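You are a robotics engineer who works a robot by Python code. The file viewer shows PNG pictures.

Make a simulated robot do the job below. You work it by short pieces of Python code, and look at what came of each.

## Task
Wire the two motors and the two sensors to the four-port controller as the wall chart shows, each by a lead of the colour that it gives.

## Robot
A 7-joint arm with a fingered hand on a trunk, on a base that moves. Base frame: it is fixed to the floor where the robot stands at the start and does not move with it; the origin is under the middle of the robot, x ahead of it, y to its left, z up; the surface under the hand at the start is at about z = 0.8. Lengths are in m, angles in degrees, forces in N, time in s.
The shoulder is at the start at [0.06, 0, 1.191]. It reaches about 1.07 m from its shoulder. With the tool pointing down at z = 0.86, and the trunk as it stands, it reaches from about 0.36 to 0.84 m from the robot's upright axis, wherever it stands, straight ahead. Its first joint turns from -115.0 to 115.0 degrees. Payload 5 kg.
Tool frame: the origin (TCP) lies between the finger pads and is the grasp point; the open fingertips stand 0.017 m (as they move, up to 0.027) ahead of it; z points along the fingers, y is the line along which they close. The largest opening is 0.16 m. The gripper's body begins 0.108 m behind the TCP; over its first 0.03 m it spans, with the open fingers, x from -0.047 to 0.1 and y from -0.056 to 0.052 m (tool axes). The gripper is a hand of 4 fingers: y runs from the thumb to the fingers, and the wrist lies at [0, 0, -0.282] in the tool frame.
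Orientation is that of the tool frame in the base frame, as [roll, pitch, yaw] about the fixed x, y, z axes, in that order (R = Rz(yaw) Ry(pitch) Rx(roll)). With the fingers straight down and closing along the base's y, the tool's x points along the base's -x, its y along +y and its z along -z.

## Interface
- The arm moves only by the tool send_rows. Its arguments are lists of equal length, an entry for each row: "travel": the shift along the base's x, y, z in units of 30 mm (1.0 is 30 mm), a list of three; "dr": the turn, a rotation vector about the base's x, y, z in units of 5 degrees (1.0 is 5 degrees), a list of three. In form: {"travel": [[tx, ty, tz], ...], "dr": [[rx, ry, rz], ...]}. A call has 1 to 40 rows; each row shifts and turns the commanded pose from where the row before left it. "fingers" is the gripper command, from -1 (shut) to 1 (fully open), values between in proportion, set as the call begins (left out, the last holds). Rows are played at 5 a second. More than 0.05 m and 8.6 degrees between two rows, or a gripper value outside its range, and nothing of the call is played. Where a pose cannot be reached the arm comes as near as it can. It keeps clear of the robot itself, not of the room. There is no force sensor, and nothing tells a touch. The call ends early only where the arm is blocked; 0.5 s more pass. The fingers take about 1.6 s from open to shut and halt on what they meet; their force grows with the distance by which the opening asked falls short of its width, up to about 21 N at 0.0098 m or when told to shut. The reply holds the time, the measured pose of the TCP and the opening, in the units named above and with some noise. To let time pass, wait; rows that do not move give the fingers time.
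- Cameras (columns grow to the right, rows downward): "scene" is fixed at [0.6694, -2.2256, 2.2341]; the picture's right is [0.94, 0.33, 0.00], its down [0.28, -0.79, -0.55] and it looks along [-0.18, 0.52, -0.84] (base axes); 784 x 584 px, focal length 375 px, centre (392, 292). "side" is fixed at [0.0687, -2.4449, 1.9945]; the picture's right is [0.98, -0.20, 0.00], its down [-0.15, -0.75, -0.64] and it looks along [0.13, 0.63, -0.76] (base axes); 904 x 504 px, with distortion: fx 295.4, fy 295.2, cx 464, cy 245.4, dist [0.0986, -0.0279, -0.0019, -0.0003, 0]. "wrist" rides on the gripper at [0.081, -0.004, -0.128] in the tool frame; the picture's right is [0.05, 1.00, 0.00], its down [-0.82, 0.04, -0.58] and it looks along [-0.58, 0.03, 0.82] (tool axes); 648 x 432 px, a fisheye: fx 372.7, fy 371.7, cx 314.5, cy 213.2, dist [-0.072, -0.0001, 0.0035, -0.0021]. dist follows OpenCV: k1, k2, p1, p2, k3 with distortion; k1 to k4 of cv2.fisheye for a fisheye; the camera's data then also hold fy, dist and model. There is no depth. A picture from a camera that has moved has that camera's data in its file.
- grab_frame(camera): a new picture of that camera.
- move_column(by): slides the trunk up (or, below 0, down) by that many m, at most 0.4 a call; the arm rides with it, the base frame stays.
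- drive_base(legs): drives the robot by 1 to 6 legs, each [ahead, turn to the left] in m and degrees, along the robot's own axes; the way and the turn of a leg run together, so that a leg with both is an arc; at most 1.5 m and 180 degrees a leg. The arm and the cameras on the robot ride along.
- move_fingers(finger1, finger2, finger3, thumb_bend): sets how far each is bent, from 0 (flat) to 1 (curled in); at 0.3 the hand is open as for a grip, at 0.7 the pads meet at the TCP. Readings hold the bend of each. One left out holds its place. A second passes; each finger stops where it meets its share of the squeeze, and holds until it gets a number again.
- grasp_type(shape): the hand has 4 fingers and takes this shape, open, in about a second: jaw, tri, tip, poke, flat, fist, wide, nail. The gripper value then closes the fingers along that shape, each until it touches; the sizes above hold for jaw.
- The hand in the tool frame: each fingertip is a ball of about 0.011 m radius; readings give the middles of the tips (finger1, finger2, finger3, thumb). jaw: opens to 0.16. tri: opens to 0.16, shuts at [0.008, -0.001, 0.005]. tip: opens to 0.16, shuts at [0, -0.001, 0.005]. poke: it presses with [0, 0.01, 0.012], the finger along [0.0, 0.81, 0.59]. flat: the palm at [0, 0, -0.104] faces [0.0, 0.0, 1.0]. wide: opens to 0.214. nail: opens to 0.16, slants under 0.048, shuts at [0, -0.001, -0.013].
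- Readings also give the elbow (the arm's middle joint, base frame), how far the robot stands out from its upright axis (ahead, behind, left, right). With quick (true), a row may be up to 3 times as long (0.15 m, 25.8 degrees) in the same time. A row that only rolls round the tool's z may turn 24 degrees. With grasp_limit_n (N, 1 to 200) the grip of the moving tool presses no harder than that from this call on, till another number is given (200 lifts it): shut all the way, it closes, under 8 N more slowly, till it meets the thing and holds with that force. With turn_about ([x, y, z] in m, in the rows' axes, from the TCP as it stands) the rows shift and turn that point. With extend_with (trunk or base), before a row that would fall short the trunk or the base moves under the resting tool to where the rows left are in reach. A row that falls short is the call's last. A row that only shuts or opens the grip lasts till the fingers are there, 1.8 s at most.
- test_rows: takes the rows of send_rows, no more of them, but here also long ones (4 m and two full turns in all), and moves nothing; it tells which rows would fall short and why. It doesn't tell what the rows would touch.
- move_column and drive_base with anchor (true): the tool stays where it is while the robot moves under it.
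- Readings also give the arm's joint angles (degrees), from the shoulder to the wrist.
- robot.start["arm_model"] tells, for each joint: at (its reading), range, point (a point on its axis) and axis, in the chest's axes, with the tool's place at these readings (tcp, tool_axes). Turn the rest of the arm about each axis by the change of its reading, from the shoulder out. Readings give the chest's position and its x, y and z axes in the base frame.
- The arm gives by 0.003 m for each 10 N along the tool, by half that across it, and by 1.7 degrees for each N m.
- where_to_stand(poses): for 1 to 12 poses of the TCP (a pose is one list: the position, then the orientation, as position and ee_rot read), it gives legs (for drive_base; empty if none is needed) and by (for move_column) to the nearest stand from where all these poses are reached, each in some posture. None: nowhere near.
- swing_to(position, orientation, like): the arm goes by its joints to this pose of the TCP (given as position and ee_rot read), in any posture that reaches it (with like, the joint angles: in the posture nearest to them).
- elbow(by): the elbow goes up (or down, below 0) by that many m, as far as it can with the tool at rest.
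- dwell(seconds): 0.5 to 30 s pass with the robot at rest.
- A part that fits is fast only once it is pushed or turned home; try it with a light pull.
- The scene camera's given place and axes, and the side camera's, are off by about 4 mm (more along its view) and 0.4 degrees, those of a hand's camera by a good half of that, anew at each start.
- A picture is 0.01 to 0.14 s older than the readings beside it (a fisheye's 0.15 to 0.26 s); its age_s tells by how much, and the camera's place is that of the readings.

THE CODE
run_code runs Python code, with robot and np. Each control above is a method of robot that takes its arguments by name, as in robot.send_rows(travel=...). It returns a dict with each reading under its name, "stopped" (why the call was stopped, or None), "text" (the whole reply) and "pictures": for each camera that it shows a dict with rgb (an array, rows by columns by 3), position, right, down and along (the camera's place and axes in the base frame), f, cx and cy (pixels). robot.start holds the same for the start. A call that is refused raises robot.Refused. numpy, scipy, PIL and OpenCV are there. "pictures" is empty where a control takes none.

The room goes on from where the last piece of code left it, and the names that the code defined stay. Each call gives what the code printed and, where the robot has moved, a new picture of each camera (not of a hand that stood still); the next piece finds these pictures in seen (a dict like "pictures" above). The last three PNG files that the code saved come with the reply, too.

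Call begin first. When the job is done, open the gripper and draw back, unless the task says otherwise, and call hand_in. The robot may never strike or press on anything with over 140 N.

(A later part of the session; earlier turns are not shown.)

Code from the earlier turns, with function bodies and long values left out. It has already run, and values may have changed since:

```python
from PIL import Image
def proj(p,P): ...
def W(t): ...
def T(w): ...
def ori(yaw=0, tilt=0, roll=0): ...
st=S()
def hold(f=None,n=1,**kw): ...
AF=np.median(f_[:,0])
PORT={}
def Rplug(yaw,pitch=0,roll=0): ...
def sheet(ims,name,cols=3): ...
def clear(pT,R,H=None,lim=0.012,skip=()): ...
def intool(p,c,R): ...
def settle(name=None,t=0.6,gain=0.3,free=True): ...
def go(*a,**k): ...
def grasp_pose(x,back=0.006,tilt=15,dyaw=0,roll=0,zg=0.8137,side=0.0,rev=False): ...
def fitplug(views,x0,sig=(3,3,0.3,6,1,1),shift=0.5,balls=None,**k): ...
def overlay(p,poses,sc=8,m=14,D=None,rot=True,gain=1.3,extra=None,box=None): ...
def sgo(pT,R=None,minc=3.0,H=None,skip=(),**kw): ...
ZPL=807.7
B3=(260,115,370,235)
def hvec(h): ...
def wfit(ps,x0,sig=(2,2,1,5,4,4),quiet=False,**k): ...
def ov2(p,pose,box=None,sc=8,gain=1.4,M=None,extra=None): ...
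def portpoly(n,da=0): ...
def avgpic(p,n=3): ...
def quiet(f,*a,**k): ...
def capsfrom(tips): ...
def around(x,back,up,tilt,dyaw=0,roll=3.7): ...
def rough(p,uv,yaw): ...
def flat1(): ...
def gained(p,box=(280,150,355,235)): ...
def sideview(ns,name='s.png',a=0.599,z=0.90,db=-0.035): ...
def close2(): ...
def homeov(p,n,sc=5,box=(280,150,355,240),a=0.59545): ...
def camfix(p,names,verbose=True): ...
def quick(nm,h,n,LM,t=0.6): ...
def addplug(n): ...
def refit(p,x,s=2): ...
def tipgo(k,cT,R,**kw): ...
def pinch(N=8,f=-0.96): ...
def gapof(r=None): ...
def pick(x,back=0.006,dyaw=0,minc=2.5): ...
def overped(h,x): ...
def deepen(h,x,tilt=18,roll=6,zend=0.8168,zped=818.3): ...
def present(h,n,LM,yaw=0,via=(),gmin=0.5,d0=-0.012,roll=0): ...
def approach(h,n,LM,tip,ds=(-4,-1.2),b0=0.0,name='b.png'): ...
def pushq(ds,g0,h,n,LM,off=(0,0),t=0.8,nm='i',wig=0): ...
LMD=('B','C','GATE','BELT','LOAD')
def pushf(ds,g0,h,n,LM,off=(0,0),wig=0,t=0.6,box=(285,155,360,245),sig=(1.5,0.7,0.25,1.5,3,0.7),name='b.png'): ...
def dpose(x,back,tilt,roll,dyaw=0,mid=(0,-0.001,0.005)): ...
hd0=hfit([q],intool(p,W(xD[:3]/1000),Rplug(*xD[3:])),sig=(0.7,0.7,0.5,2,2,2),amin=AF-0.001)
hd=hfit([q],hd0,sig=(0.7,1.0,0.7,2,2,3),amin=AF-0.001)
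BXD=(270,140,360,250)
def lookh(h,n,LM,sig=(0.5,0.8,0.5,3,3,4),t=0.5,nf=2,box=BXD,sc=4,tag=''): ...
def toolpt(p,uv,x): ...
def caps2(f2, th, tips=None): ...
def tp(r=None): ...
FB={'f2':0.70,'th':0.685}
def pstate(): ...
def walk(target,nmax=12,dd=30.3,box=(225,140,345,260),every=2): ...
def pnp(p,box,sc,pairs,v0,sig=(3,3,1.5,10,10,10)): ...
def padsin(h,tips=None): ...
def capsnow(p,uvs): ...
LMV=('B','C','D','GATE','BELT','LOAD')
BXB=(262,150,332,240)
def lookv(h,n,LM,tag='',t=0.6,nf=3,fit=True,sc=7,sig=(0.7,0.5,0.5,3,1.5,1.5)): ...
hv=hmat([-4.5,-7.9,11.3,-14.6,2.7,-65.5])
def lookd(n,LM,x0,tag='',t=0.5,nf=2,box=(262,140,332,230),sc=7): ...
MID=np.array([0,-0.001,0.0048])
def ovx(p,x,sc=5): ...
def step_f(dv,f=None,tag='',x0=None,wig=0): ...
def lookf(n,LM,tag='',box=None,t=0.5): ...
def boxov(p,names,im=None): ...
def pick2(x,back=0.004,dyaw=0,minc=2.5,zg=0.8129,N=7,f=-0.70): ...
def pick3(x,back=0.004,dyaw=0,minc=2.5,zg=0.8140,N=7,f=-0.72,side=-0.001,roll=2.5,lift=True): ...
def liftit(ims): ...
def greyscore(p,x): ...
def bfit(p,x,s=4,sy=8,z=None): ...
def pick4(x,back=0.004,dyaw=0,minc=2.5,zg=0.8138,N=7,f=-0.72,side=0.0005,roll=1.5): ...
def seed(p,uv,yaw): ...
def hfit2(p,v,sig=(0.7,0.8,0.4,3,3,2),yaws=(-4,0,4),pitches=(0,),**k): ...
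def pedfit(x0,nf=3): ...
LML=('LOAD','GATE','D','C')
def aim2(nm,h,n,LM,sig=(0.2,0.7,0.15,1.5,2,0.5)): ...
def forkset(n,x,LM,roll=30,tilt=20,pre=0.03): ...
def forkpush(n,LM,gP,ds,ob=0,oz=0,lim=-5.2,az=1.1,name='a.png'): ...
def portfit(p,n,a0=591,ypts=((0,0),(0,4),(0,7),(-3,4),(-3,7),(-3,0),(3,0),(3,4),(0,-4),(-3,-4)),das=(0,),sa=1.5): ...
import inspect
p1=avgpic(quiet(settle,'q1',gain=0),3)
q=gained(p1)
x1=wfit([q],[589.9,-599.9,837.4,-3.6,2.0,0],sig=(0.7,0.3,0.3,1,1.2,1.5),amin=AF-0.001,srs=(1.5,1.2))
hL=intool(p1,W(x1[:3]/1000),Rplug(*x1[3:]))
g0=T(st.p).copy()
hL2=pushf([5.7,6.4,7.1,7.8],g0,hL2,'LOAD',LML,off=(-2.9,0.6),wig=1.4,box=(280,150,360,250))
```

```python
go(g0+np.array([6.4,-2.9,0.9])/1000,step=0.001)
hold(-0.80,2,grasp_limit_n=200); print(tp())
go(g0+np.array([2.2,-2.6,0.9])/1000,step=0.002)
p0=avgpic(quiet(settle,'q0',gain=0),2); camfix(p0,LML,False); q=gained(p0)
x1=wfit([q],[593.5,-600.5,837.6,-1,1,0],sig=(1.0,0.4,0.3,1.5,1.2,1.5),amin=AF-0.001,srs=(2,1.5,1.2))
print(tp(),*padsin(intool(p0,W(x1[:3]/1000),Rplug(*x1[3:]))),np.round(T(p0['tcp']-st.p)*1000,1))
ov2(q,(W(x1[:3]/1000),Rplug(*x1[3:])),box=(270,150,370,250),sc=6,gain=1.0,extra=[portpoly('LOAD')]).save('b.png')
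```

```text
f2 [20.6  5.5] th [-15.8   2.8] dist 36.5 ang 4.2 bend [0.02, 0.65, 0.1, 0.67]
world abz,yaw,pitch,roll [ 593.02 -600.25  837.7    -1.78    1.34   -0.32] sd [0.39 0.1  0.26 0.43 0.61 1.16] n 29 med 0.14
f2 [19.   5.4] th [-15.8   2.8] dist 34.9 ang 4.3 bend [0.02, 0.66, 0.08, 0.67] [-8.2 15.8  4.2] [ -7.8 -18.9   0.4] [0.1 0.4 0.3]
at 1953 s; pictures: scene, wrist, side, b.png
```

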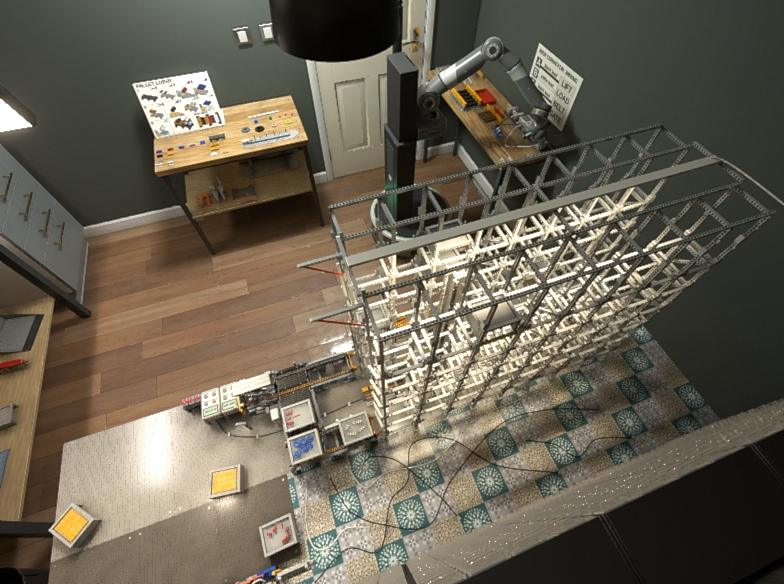

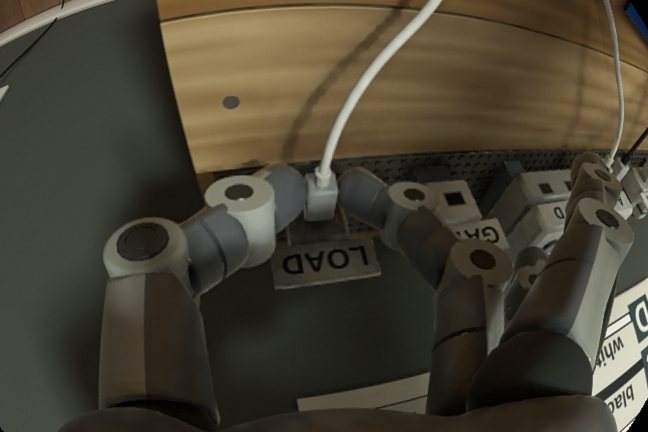

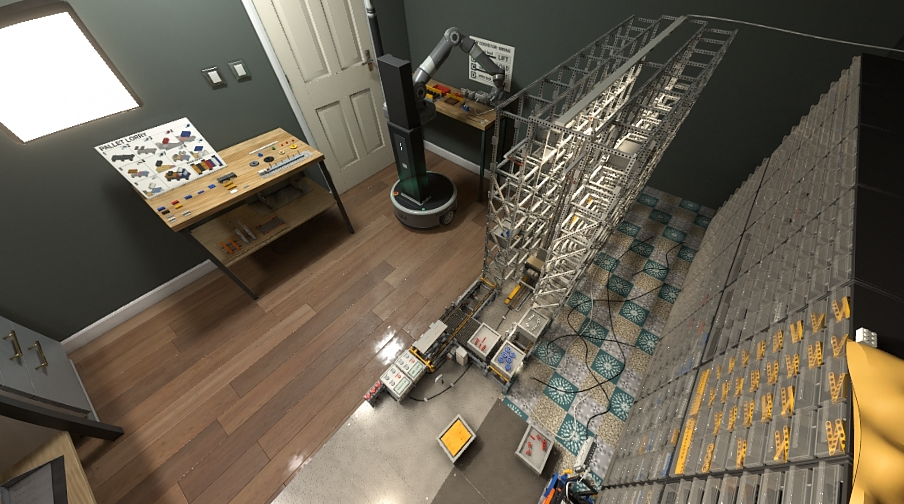

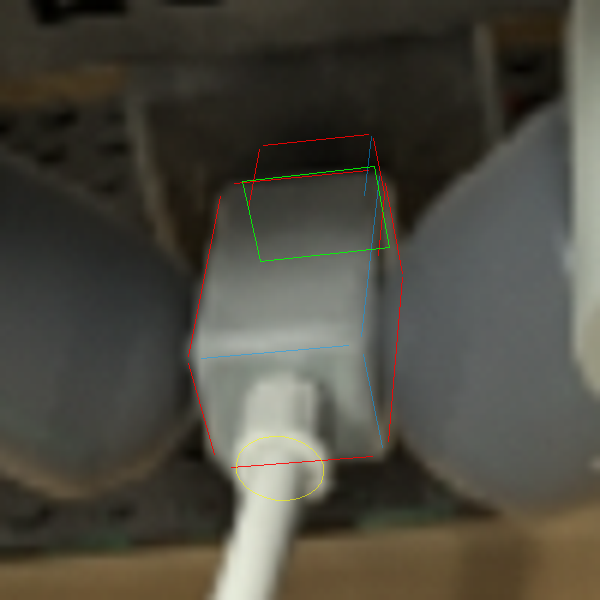

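```python
go(T(st.p)+np.array([0.7,0,-1.8])/1000,step=0.001)
pinch(10); flat1()
p1=avgpic(quiet(settle,'q1',gain=0),2); camfix(p1,LML,False); print(camfix.used,'give',np.round(T(p1['tcp']-st.p)*1000,1),tp())
hL=intool(p1,W(x1[:3]/1000),Rplug(*x1[3:])); print(*padsin(hL))
g0=T(st.p).copy()
hL2=pushf([1.5,2.5,3.3,4.0],g0,hL,'LOAD',LML,off=(-0.3,0),wig=1.3,box=(280,150,360,250))
```

```text
w 0.0123 bend [0.14, 0.67, 0.13, 0.68] tips [[0.0306, 0.1121, -0.0044], [0.0002, 0.0165, 0.0054], [-0.0303, 0.1119, -0.005], [-0.0002, -0.0157, 0.003]] None
w 0.123 bend [0.05, 0.67, 0.03, 0.68] tips [[0.0304, 0.1186, -0.0094], [0.0002, 0.0165, 0.0054], [-0.0302, 0.1221, -0.0133], [-0.0004, -0.0138, 0.0032]] None
w 0.1077 bend [0.17, 0.67, 0.0, 0.68] tips [[0.0301, 0.1038, 0.0014], [0.0002, 0.0165, 0.0054], [-0.0297, 0.13, -0.0198], [-0.0004, -0.0138, 0.0032]] None
['GATE'] give [-1.2 -0.5  0.9] f2 [16.5  5.4] th [-13.8   3.2] dist 30.4 ang 4.2 bend [0.18, 0.67, 0.0, 0.68]
[-8.4 12.5  2.8] [ -7.8 -17.7  -0.5]
1.5 give [-1.9 -0.3  0.3] tip(h) [ 6.5 -0.3 -0.2] tip(fit) [ 5.8 -0.1  0. ] ypr [ 1.1  3.1 -0.4] h [-6.6  2.7  8.3] gap 6.3
2.5 give [-2.3 -0.2  1. ] tip(h) [ 7.1 -0.2  0.5] tip(fit) [ 6.1 -0.2  0.3] ypr [ 0.8  2.1 -0.3] h [-6.3  2.6  8.4] gap 6.3
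3.3 give [-2.8 -0.2  1.2] tip(h) [ 7.4 -0.2  0.7] tip(fit) [ 6.5 -0.2  0.4] ypr [ 0.9  1.8 -0.3] h [-6.4  2.6  8.4] gap 6.3
4.0 give [-2.5  0.1 -0.1] tip(h) [ 8.4  0.1 -0.5] tip(fit) [ 7.3  0.2 -0.3] ypr [ 1.   3.3 -0.3] h [-6.2  2.7  8.4] gap 6.3
at 1979 s; pictures: scene, wrist, side, b.png
```

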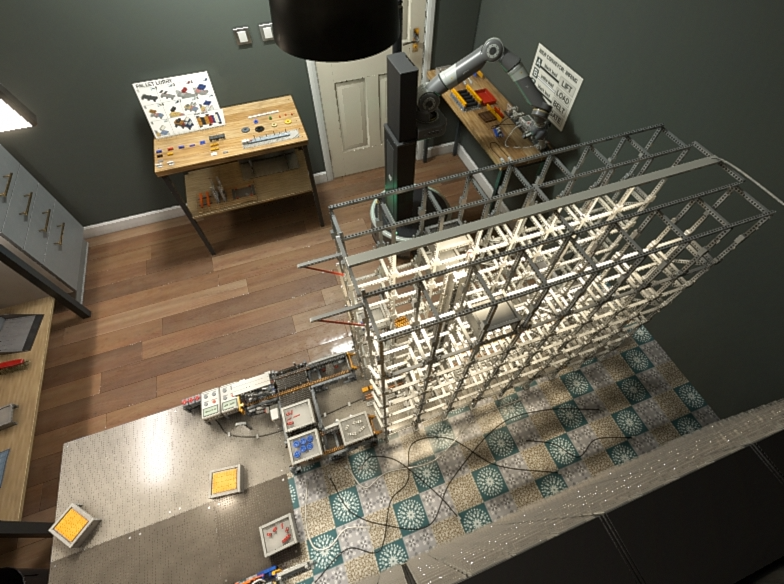

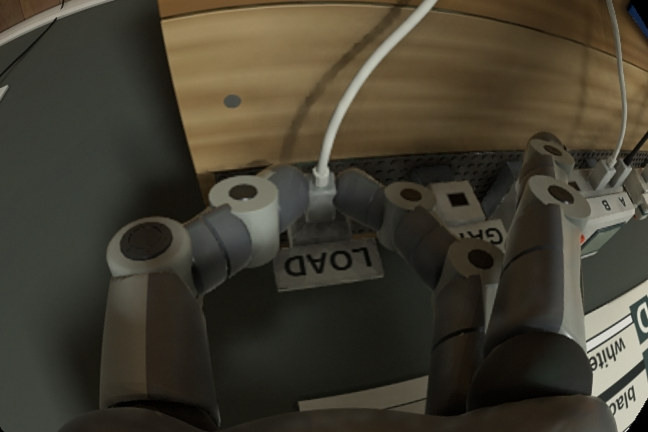

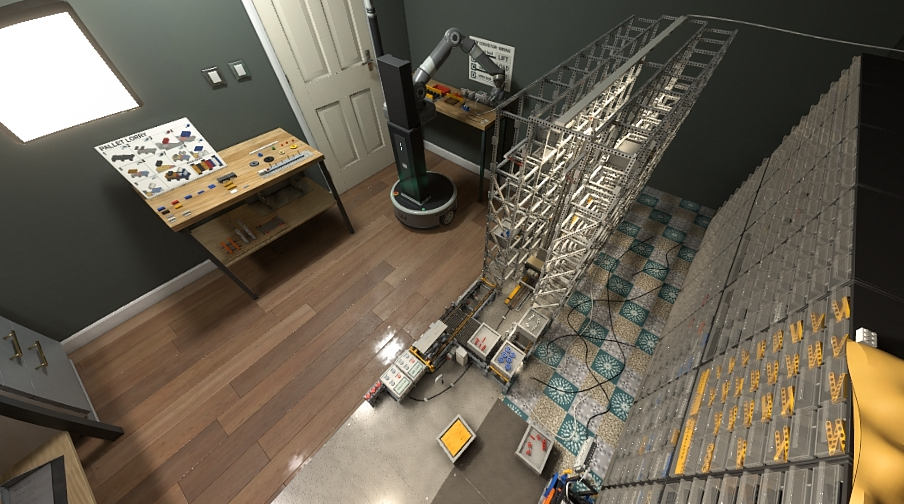

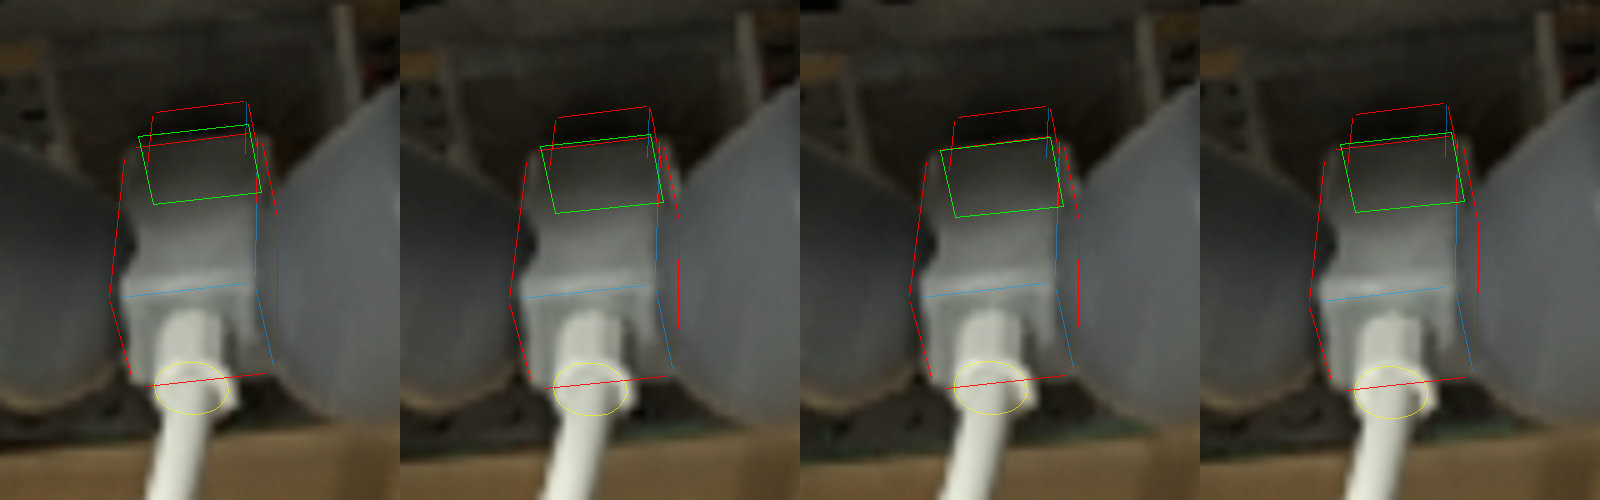

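```python
hL2=pushf([4.7,5.4,6.1,6.8],g0,hL2,'LOAD',LML,off=(0.3,0.7),wig=1.3,box=(280,150,360,250))
```

```text
4.7 give [-2.5 -0.5  0.3] tip(h) [8.  0.3 0.7] tip(fit) [ 8.1 -0.4  0.9] ypr [-0.3  3.7 -0.2] h [-6.4  2.4  8.3] gap 6.3
5.4 give [-3.1 -0.1 -0. ] tip(h) [8.1 0.6 0.3] tip(fit) [7.9 0.1 0. ] ypr [ 0.1  2.6 -0.2] h [-6.   2.5  8.4] gap 6.3
6.1 give [-2.7 -0.3 -0.2] tip(h) [9.2 0.5 0.3] tip(fit) [ 9.   0.3 -0.1] ypr [ 0.8  2.7 -0.3] h [-6.   2.6  8.4] gap 6.3
6.8 give [-2.8 -0.3 -0.1] tip(h) [9.8 0.5 0.3] tip(fit) [ 9.6  0.2 -0.1] ypr [ 0.8  2.6 -0.3] h [-6.   2.6  8.4] gap 6.3
at 1992 s; pictures: scene, wrist, side, b.png
```

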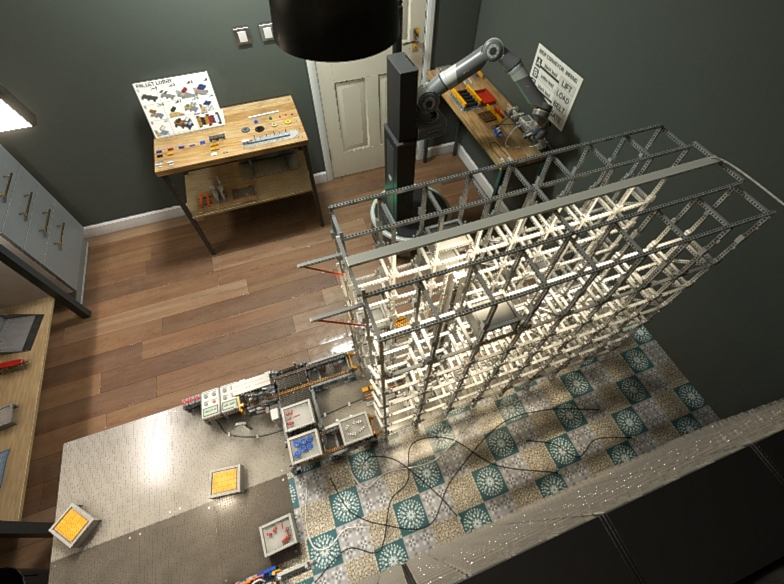

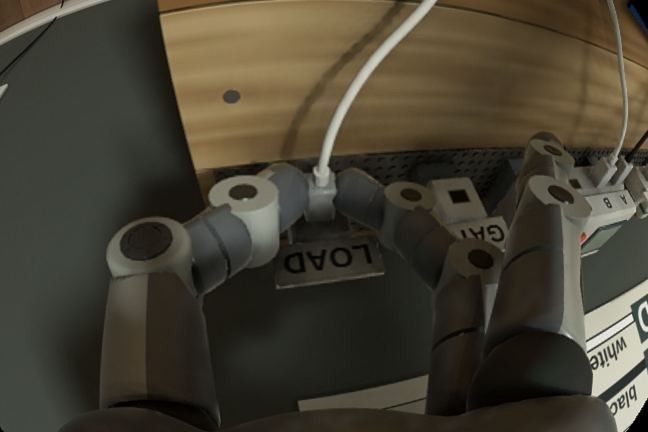

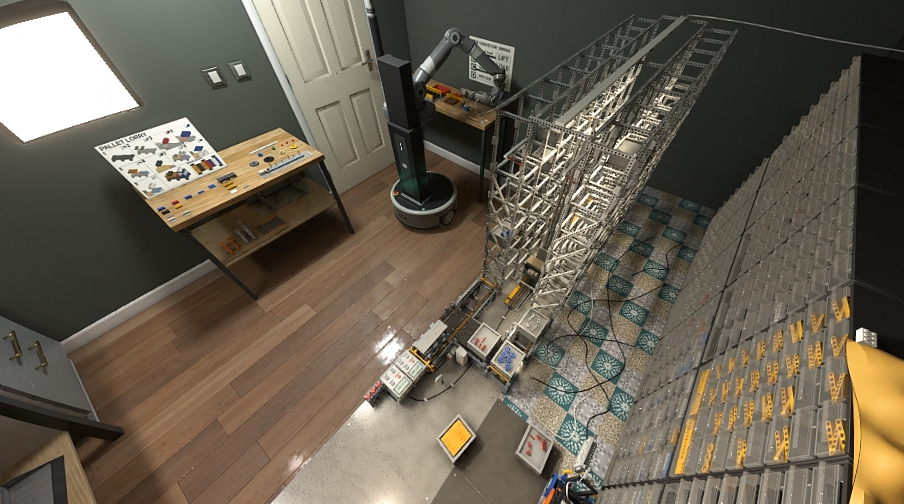

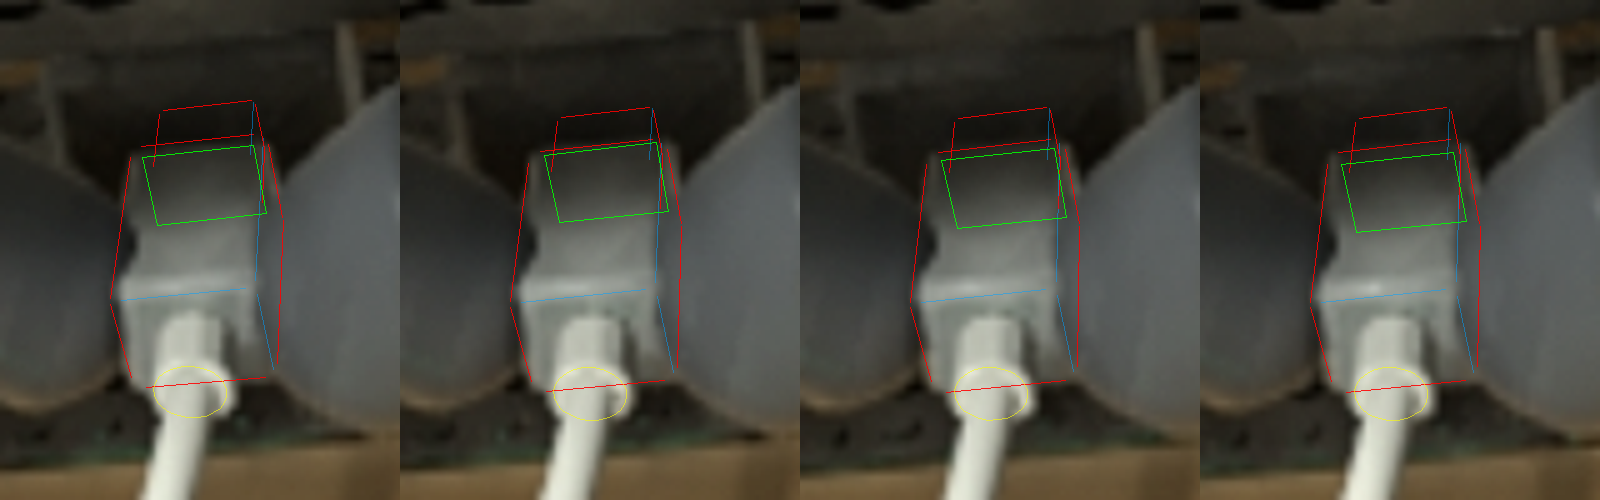

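```python
hL2=pushf([7.4,8.0,8.6],g0,hL2,'LOAD',LML,off=(0.4,1.0),wig=1.3,box=(280,150,360,250)); print(camfix.used)
```

```text
7.4 give [-2.9 -0.5 -0.7] tip(h) [10.1  0.3 -0.3] tip(fit) [ 9.8  0.3 -0.7] ypr [ 0.6  1.8 -0.1] h [-5.7  2.7  8.3] gap 6.3
8.0 give [-3.4 -0.3 -0.3] tip(h) [10.2  0.4  0. ] tip(fit) [10.   0.1 -0.1] ypr [-0.1  2.3 -0.2] h [-5.9  2.6  8.3] gap 6.3
8.6 give [-4.3 -0.6  0. ] tip(h) [9.8 0.  0.3] tip(fit) [ 9.2 -0.1 -0.1] ypr [-0.   1.9 -0. ] h [-5.3  2.6  8.3] gap 6.3
['GATE', 'C']
at 2000 s; pictures: scene, wrist, side, b.png
```

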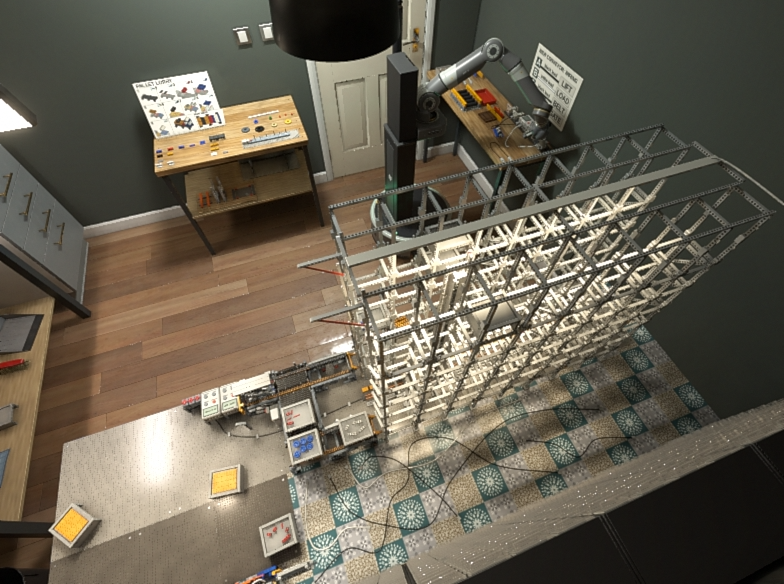

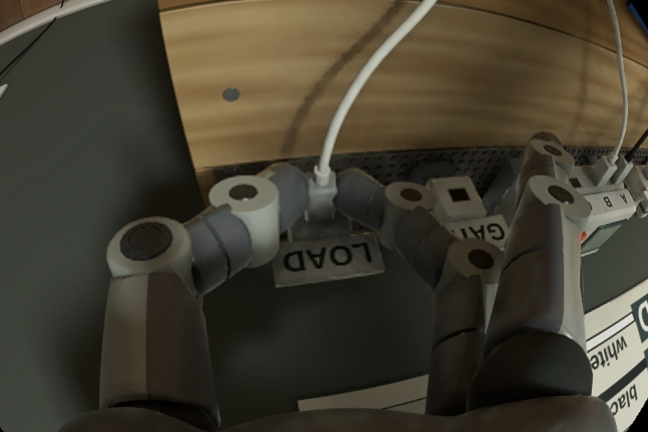

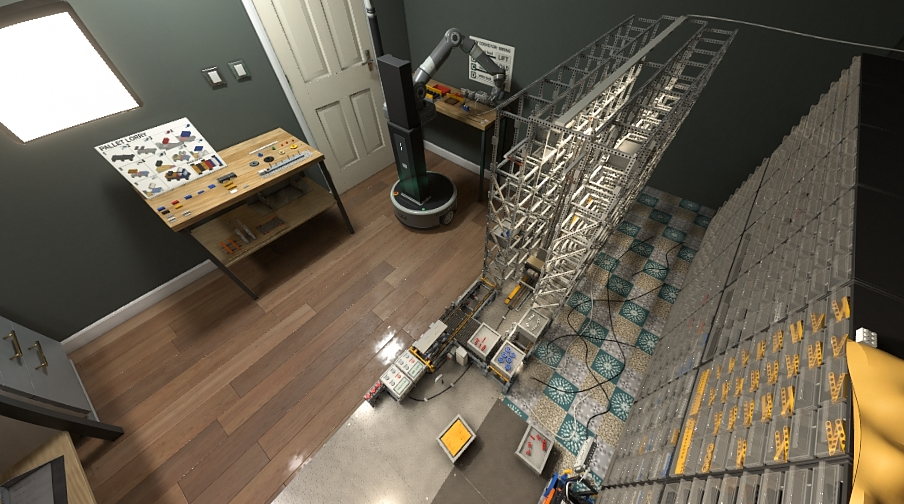

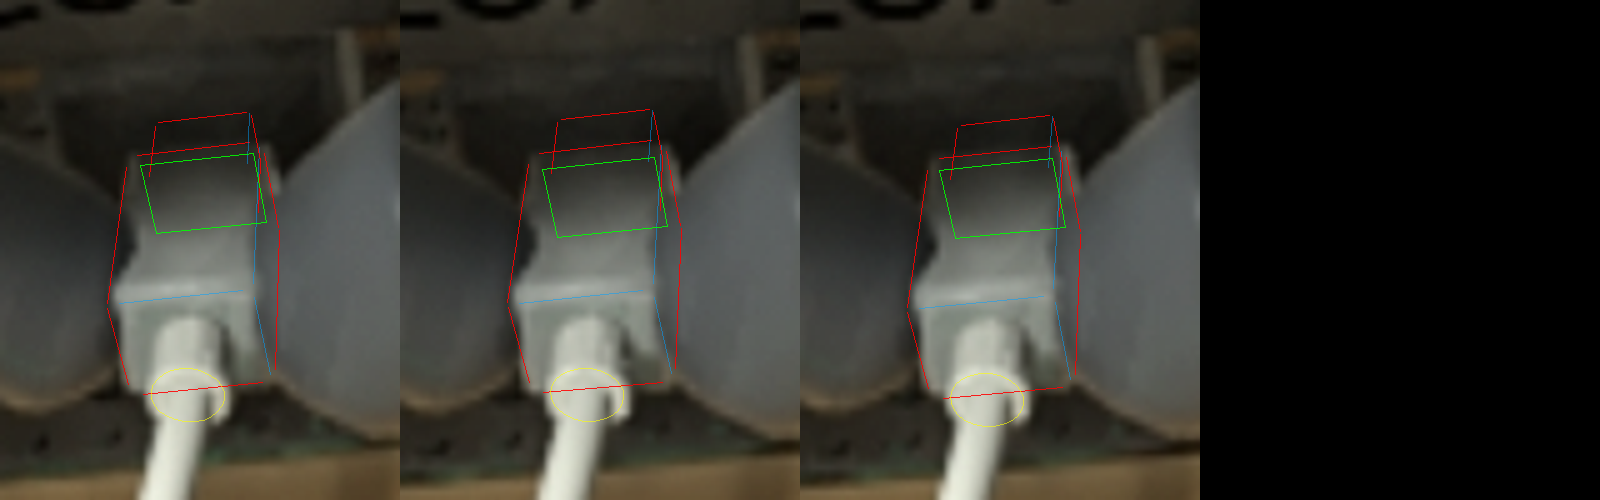

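```python
go(g0+np.array([5.5,0.2,0.8])/1000,step=0.001)
hold(-0.74,3,grasp_limit_n=200); print(tp())
addplug('LOAD')
go(T(st.p)+[-0.006,0,0.03],step=0.006)
sgo([0.55,-0.60,0.94],step=0.02,minc=3)
sideview(['LOAD'],'s.png')
```

```text
f2 [20.8  5.8] th [-22.7   4.4] dist 43.5 ang 1.8 bend [0.05, 0.65, 0.0, 0.65]
at 2011 s; pictures: scene, wrist, side, s.png
```

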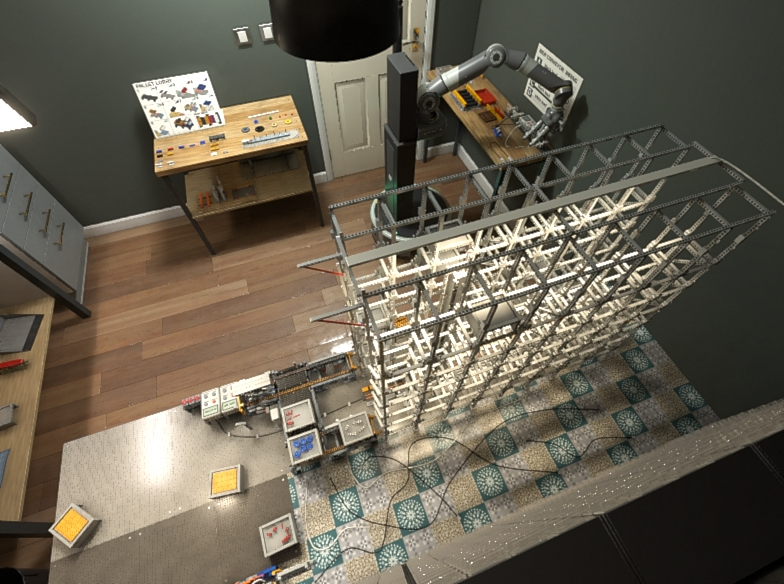

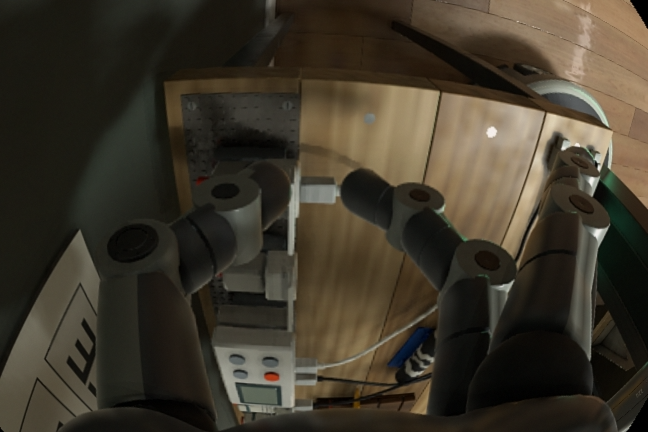

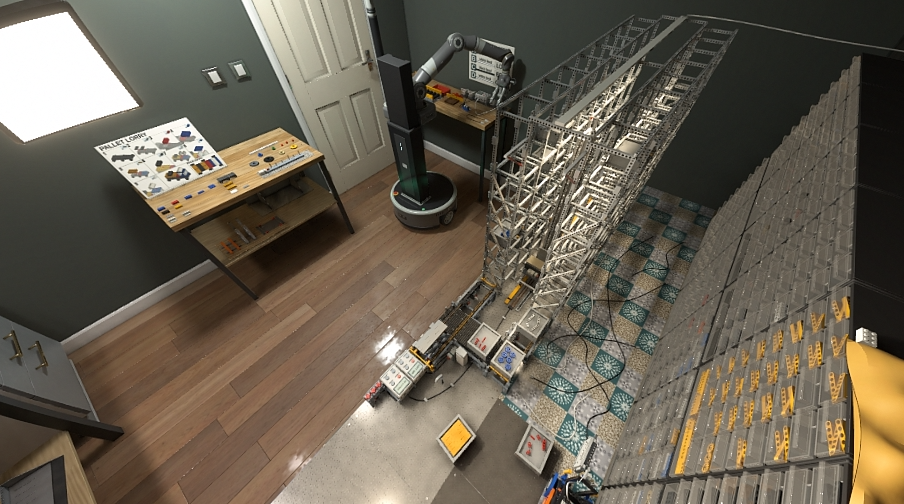

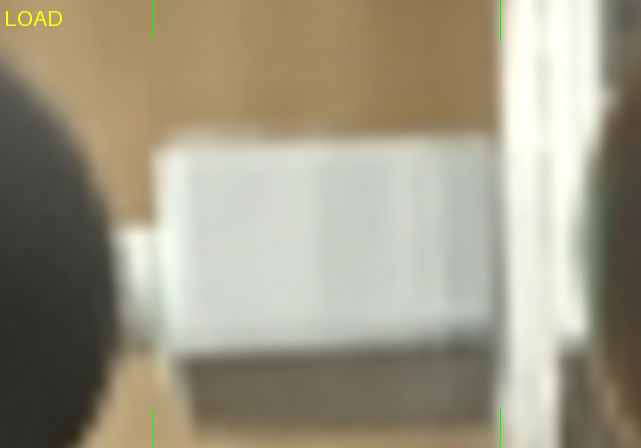

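```python
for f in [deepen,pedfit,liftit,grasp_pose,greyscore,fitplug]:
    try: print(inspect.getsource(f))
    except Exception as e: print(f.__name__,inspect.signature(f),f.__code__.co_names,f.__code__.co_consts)
print('hv',np.round(hvec(hv),1),'hd',np.round(hvec(hd),1),'hd0',np.round(hvec(hd0),1),FB,MID,ZPL,B3,BXB,BXD,LMV,LMD)
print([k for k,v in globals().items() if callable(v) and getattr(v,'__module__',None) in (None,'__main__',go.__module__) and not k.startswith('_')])
```

```text
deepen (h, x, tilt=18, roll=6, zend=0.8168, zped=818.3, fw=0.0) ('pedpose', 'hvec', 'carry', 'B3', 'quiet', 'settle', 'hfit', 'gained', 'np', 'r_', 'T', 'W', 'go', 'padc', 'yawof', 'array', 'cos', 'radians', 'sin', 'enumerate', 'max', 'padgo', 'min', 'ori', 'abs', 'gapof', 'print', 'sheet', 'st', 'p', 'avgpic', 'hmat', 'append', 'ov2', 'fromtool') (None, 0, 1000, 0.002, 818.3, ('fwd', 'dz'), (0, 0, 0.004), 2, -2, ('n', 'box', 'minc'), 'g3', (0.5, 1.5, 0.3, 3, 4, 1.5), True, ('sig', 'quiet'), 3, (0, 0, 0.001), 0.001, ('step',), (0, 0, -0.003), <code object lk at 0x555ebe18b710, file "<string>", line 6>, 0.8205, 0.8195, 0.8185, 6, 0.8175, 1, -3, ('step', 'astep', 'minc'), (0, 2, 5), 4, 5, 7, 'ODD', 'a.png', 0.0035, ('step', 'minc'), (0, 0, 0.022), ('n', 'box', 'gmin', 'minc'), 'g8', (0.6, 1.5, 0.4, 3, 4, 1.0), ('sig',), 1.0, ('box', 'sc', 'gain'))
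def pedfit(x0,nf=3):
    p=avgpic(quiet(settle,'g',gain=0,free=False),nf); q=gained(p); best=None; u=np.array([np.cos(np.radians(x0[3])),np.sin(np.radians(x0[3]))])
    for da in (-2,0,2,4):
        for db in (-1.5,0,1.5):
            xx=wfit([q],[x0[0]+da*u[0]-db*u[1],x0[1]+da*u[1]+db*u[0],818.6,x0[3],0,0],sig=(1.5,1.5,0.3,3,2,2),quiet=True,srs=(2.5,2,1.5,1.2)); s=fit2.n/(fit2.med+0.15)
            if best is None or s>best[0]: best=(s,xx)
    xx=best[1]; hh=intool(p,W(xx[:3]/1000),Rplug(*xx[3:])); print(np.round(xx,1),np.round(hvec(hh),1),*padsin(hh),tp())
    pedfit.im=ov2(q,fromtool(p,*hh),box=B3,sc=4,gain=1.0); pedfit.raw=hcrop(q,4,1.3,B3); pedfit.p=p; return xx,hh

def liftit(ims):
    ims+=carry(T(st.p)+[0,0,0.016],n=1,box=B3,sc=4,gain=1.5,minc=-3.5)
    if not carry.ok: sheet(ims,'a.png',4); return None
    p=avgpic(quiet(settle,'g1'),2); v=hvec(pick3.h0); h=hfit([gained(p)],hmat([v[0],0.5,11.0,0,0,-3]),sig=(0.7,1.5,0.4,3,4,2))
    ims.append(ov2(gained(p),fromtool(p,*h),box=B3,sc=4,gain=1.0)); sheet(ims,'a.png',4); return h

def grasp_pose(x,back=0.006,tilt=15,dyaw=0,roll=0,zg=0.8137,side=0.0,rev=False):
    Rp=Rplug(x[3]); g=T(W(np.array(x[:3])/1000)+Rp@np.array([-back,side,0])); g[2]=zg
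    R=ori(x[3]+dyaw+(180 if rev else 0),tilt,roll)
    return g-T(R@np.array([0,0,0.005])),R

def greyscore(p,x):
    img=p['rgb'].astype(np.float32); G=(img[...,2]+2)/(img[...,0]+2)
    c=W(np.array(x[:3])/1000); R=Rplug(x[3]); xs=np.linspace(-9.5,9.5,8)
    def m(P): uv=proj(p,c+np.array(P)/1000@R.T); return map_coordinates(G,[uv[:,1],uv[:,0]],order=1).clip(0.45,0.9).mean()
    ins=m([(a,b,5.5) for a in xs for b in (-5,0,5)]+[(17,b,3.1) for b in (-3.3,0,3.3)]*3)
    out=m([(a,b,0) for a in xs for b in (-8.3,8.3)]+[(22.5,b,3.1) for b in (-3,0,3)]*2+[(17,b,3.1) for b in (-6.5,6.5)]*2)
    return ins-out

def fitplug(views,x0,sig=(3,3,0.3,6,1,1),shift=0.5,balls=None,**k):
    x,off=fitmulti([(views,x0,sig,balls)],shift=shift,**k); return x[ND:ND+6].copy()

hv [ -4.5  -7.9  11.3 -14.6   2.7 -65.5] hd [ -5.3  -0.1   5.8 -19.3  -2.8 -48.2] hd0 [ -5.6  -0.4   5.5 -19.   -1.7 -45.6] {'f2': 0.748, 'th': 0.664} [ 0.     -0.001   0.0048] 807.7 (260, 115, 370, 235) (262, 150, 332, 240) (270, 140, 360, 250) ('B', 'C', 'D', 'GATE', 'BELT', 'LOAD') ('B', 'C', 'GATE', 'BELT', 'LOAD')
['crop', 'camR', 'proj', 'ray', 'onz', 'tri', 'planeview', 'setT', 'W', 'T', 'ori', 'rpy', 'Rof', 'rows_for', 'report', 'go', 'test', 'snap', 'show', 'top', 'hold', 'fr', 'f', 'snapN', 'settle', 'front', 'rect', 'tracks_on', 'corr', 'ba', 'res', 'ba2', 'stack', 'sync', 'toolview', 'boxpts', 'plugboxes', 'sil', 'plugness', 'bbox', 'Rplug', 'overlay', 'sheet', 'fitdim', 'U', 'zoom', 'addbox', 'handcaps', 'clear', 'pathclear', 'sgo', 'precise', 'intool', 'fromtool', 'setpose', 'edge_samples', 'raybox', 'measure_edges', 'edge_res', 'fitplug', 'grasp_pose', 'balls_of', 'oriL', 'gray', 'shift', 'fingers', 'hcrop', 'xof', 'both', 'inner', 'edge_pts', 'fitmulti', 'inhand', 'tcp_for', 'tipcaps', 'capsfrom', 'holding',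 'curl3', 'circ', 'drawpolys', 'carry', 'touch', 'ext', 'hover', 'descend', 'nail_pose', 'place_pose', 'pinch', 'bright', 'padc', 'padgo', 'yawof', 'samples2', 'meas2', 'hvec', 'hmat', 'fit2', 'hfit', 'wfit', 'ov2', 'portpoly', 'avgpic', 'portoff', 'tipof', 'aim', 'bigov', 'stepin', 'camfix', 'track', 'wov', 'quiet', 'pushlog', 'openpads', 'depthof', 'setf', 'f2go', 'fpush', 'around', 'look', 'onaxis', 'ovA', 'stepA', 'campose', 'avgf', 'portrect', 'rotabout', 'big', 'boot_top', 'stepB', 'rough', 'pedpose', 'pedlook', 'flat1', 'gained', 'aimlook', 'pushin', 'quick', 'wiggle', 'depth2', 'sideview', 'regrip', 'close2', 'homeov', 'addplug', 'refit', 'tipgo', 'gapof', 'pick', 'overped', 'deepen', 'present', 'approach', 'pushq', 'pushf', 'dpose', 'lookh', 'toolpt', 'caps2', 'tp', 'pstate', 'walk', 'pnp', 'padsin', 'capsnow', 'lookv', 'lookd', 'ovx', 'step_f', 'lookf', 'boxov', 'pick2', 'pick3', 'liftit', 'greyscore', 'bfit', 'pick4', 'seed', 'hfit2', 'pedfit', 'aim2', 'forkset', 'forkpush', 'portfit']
at 2011 s; pictures: none, as the robot has not moved
```

```python
sgo([0.52,-0.60,0.96],step=0.02,minc=3)
sgo([0.45,-0.58,0.97],ori(0,0,0),step=0.02,astep=7,minc=5)
sgo([0.39,-0.58,0.93],ori(-87,0,0),step=0.02,astep=7,minc=5)
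p=avgpic(settle('ov'),3)
Image.fromarray(np.clip(p['rgb']*1.5,0,255).astype(np.uint8)).resize((1296,864),Image.BICUBIC).save('a.png')
print(proj(p,W(np.array([[0.3997,-0.6252,0.8131],[0.353,-0.619,0.8131]]))))
```

```text
ov T [ 0.3899 -0.58    0.9301] dev [-0.3  0.1  0.3] rot [-0.   0.3  0. ] f2 [0.0003, 0.0208, 0.0058] th [0.0004, -0.0227, 0.0044] J [-16, 36, -64, 111, -124, -68, 132]
Traceback (most recent call last):
  File "code320", line 6, in <module>
    print(proj(p,W(np.array([[0.3997,-0.6252,0.8131],[0.353,-0.619,0.8131]]))))
                 ~^^^^^^^^^^^^^^^^^^^^^^^^^^^^^^^^^^^^^^^^^^^^^^^^^^^^^^^^^^^
  File "code3", line 7, in W
    def W(t): return RT@np.asarray(t,float)
                     ~~^~~~~~~~~~~~~~~~~~~~
ValueError: matmul: Input operand 1 has a mismatch in its core dimension 0, with gufunc signature (n?,k),(k,m?)->(n?,m?) (size 2 is different from 3)
at 2019 s; pictures: scene, wrist, side, a.png
```

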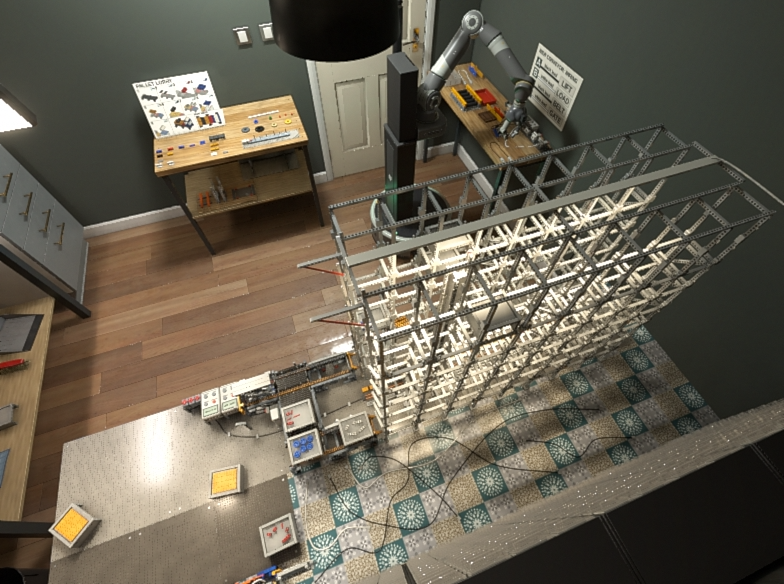

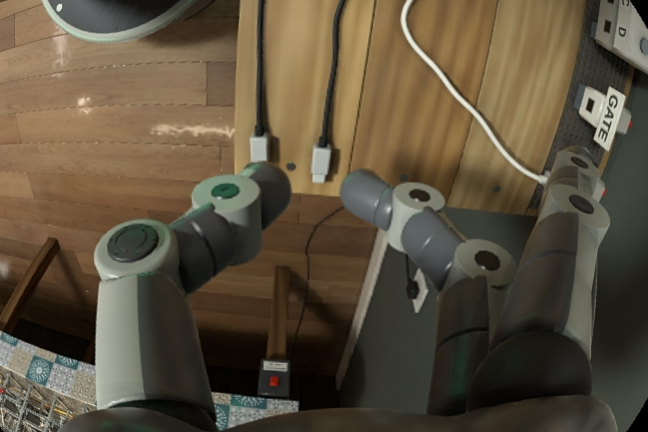

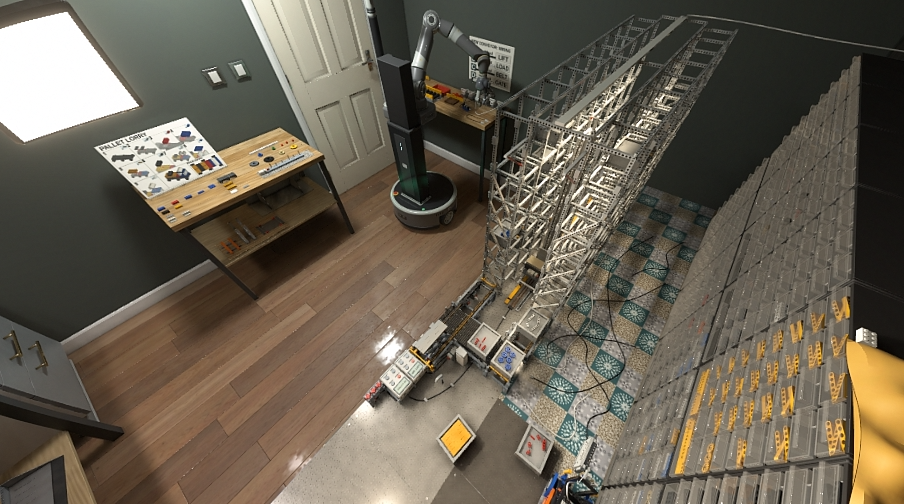

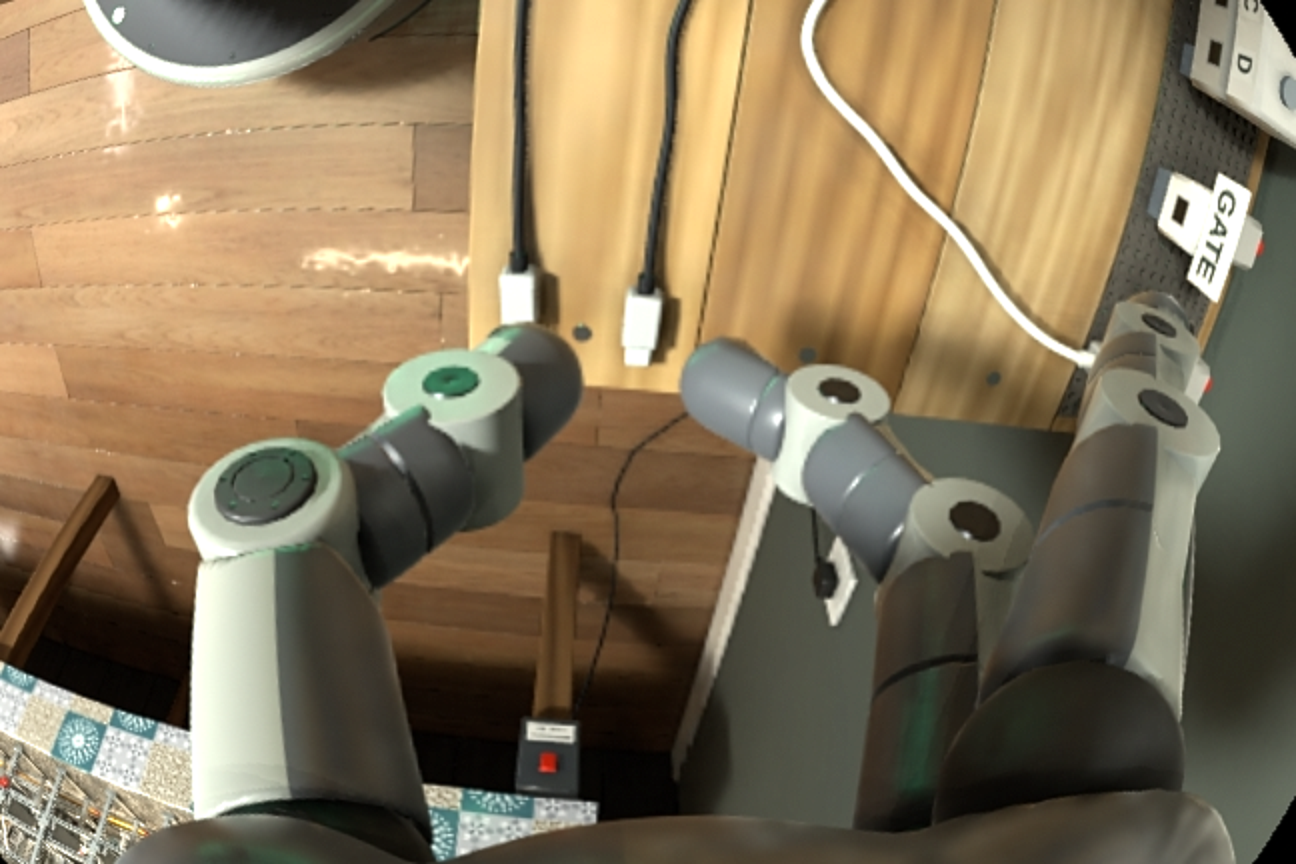

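```python
sgo([0.365,-0.60,0.875],ori(-87,0,0),step=0.015,minc=5)
p=avgpic(settle('ov'),3)
xK2=bfit(p,[353,-619,ZPL,-85,0,0]); xK1=bfit(p,[399.7,-625.2,ZPL,-89,0,0])
sheet([overlay(gained(p),[(W(x[:3]/1000),Rplug(*x[3:])) for x in (xK1,xK2)],sc=5,box=(250,110,430,230),gain=1.0)],'b.png',1)
t=np.array(st.last['fingertips']); tc=t.copy(); tc[1]=[0,0.016,0.005]; tc[3]=[0,-0.016,0.004]; tc[0]=[0.03,0.128,-0.016]; tc[2]=[-0.03,0.128,-0.016]
for n in ('D','GATE'):
  for tilt in (20,25):
    for roll in (6,10):
        c,Rh=around([591.4,PORT[n][1]*1000,PORT[n][2]*1000,0,0,0],0.005,0.0005,tilt,roll=roll); g=c-T(Rh@np.array([0,0,0.005]))
        print(n,tilt,roll,clear(g,Rh,capsfrom(tc),lim=0.008))
```

```text
ov T [ 0.3654 -0.6003  0.8751] dev [ 0.7 -0.6  0.1] rot [-0.1  0.1 -0. ] f2 [0.0003, 0.0208, 0.0058] th [0.0004, -0.0227, 0.0044] J [-10, 39, -59, 115, -121, -60, 122]
bfit [ 352.8 -619.4  807.7  -86.5] grey 0.29 n 55 med 0.19
bfit [ 400.2 -620.5  807.7  -78.4] grey 0.13 n 17 med 0.11
D 20 6 {'th/ctrl': 7.2, 'f3/LIFTlab': -2.8}
D 20 10 {'th/ctrl': 7.2, 'f3/LIFTlab': 5.5}
D 25 6 {'th/ctrl': 7.3, 'f3/LIFTlab': -1.4}
D 25 10 {'th/ctrl': 7.3, 'f3/LIFTlab': 7.1}
GATE 20 6 {'f3/ctrl': -0.6, 'f3/buttons': 4.8, 'th/GATE': 7.3}
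GATE 20 10 {'f3/ctrl': 8.0, 'th/GATE': 7.3}
GATE 25 6 {'f3/ctrl': 1.2, 'f3/buttons': 7.5, 'th/GATE': 7.4}
GATE 25 10 {'th/GATE': 7.4}
at 2021 s; pictures: scene, wrist, side, b.png
```

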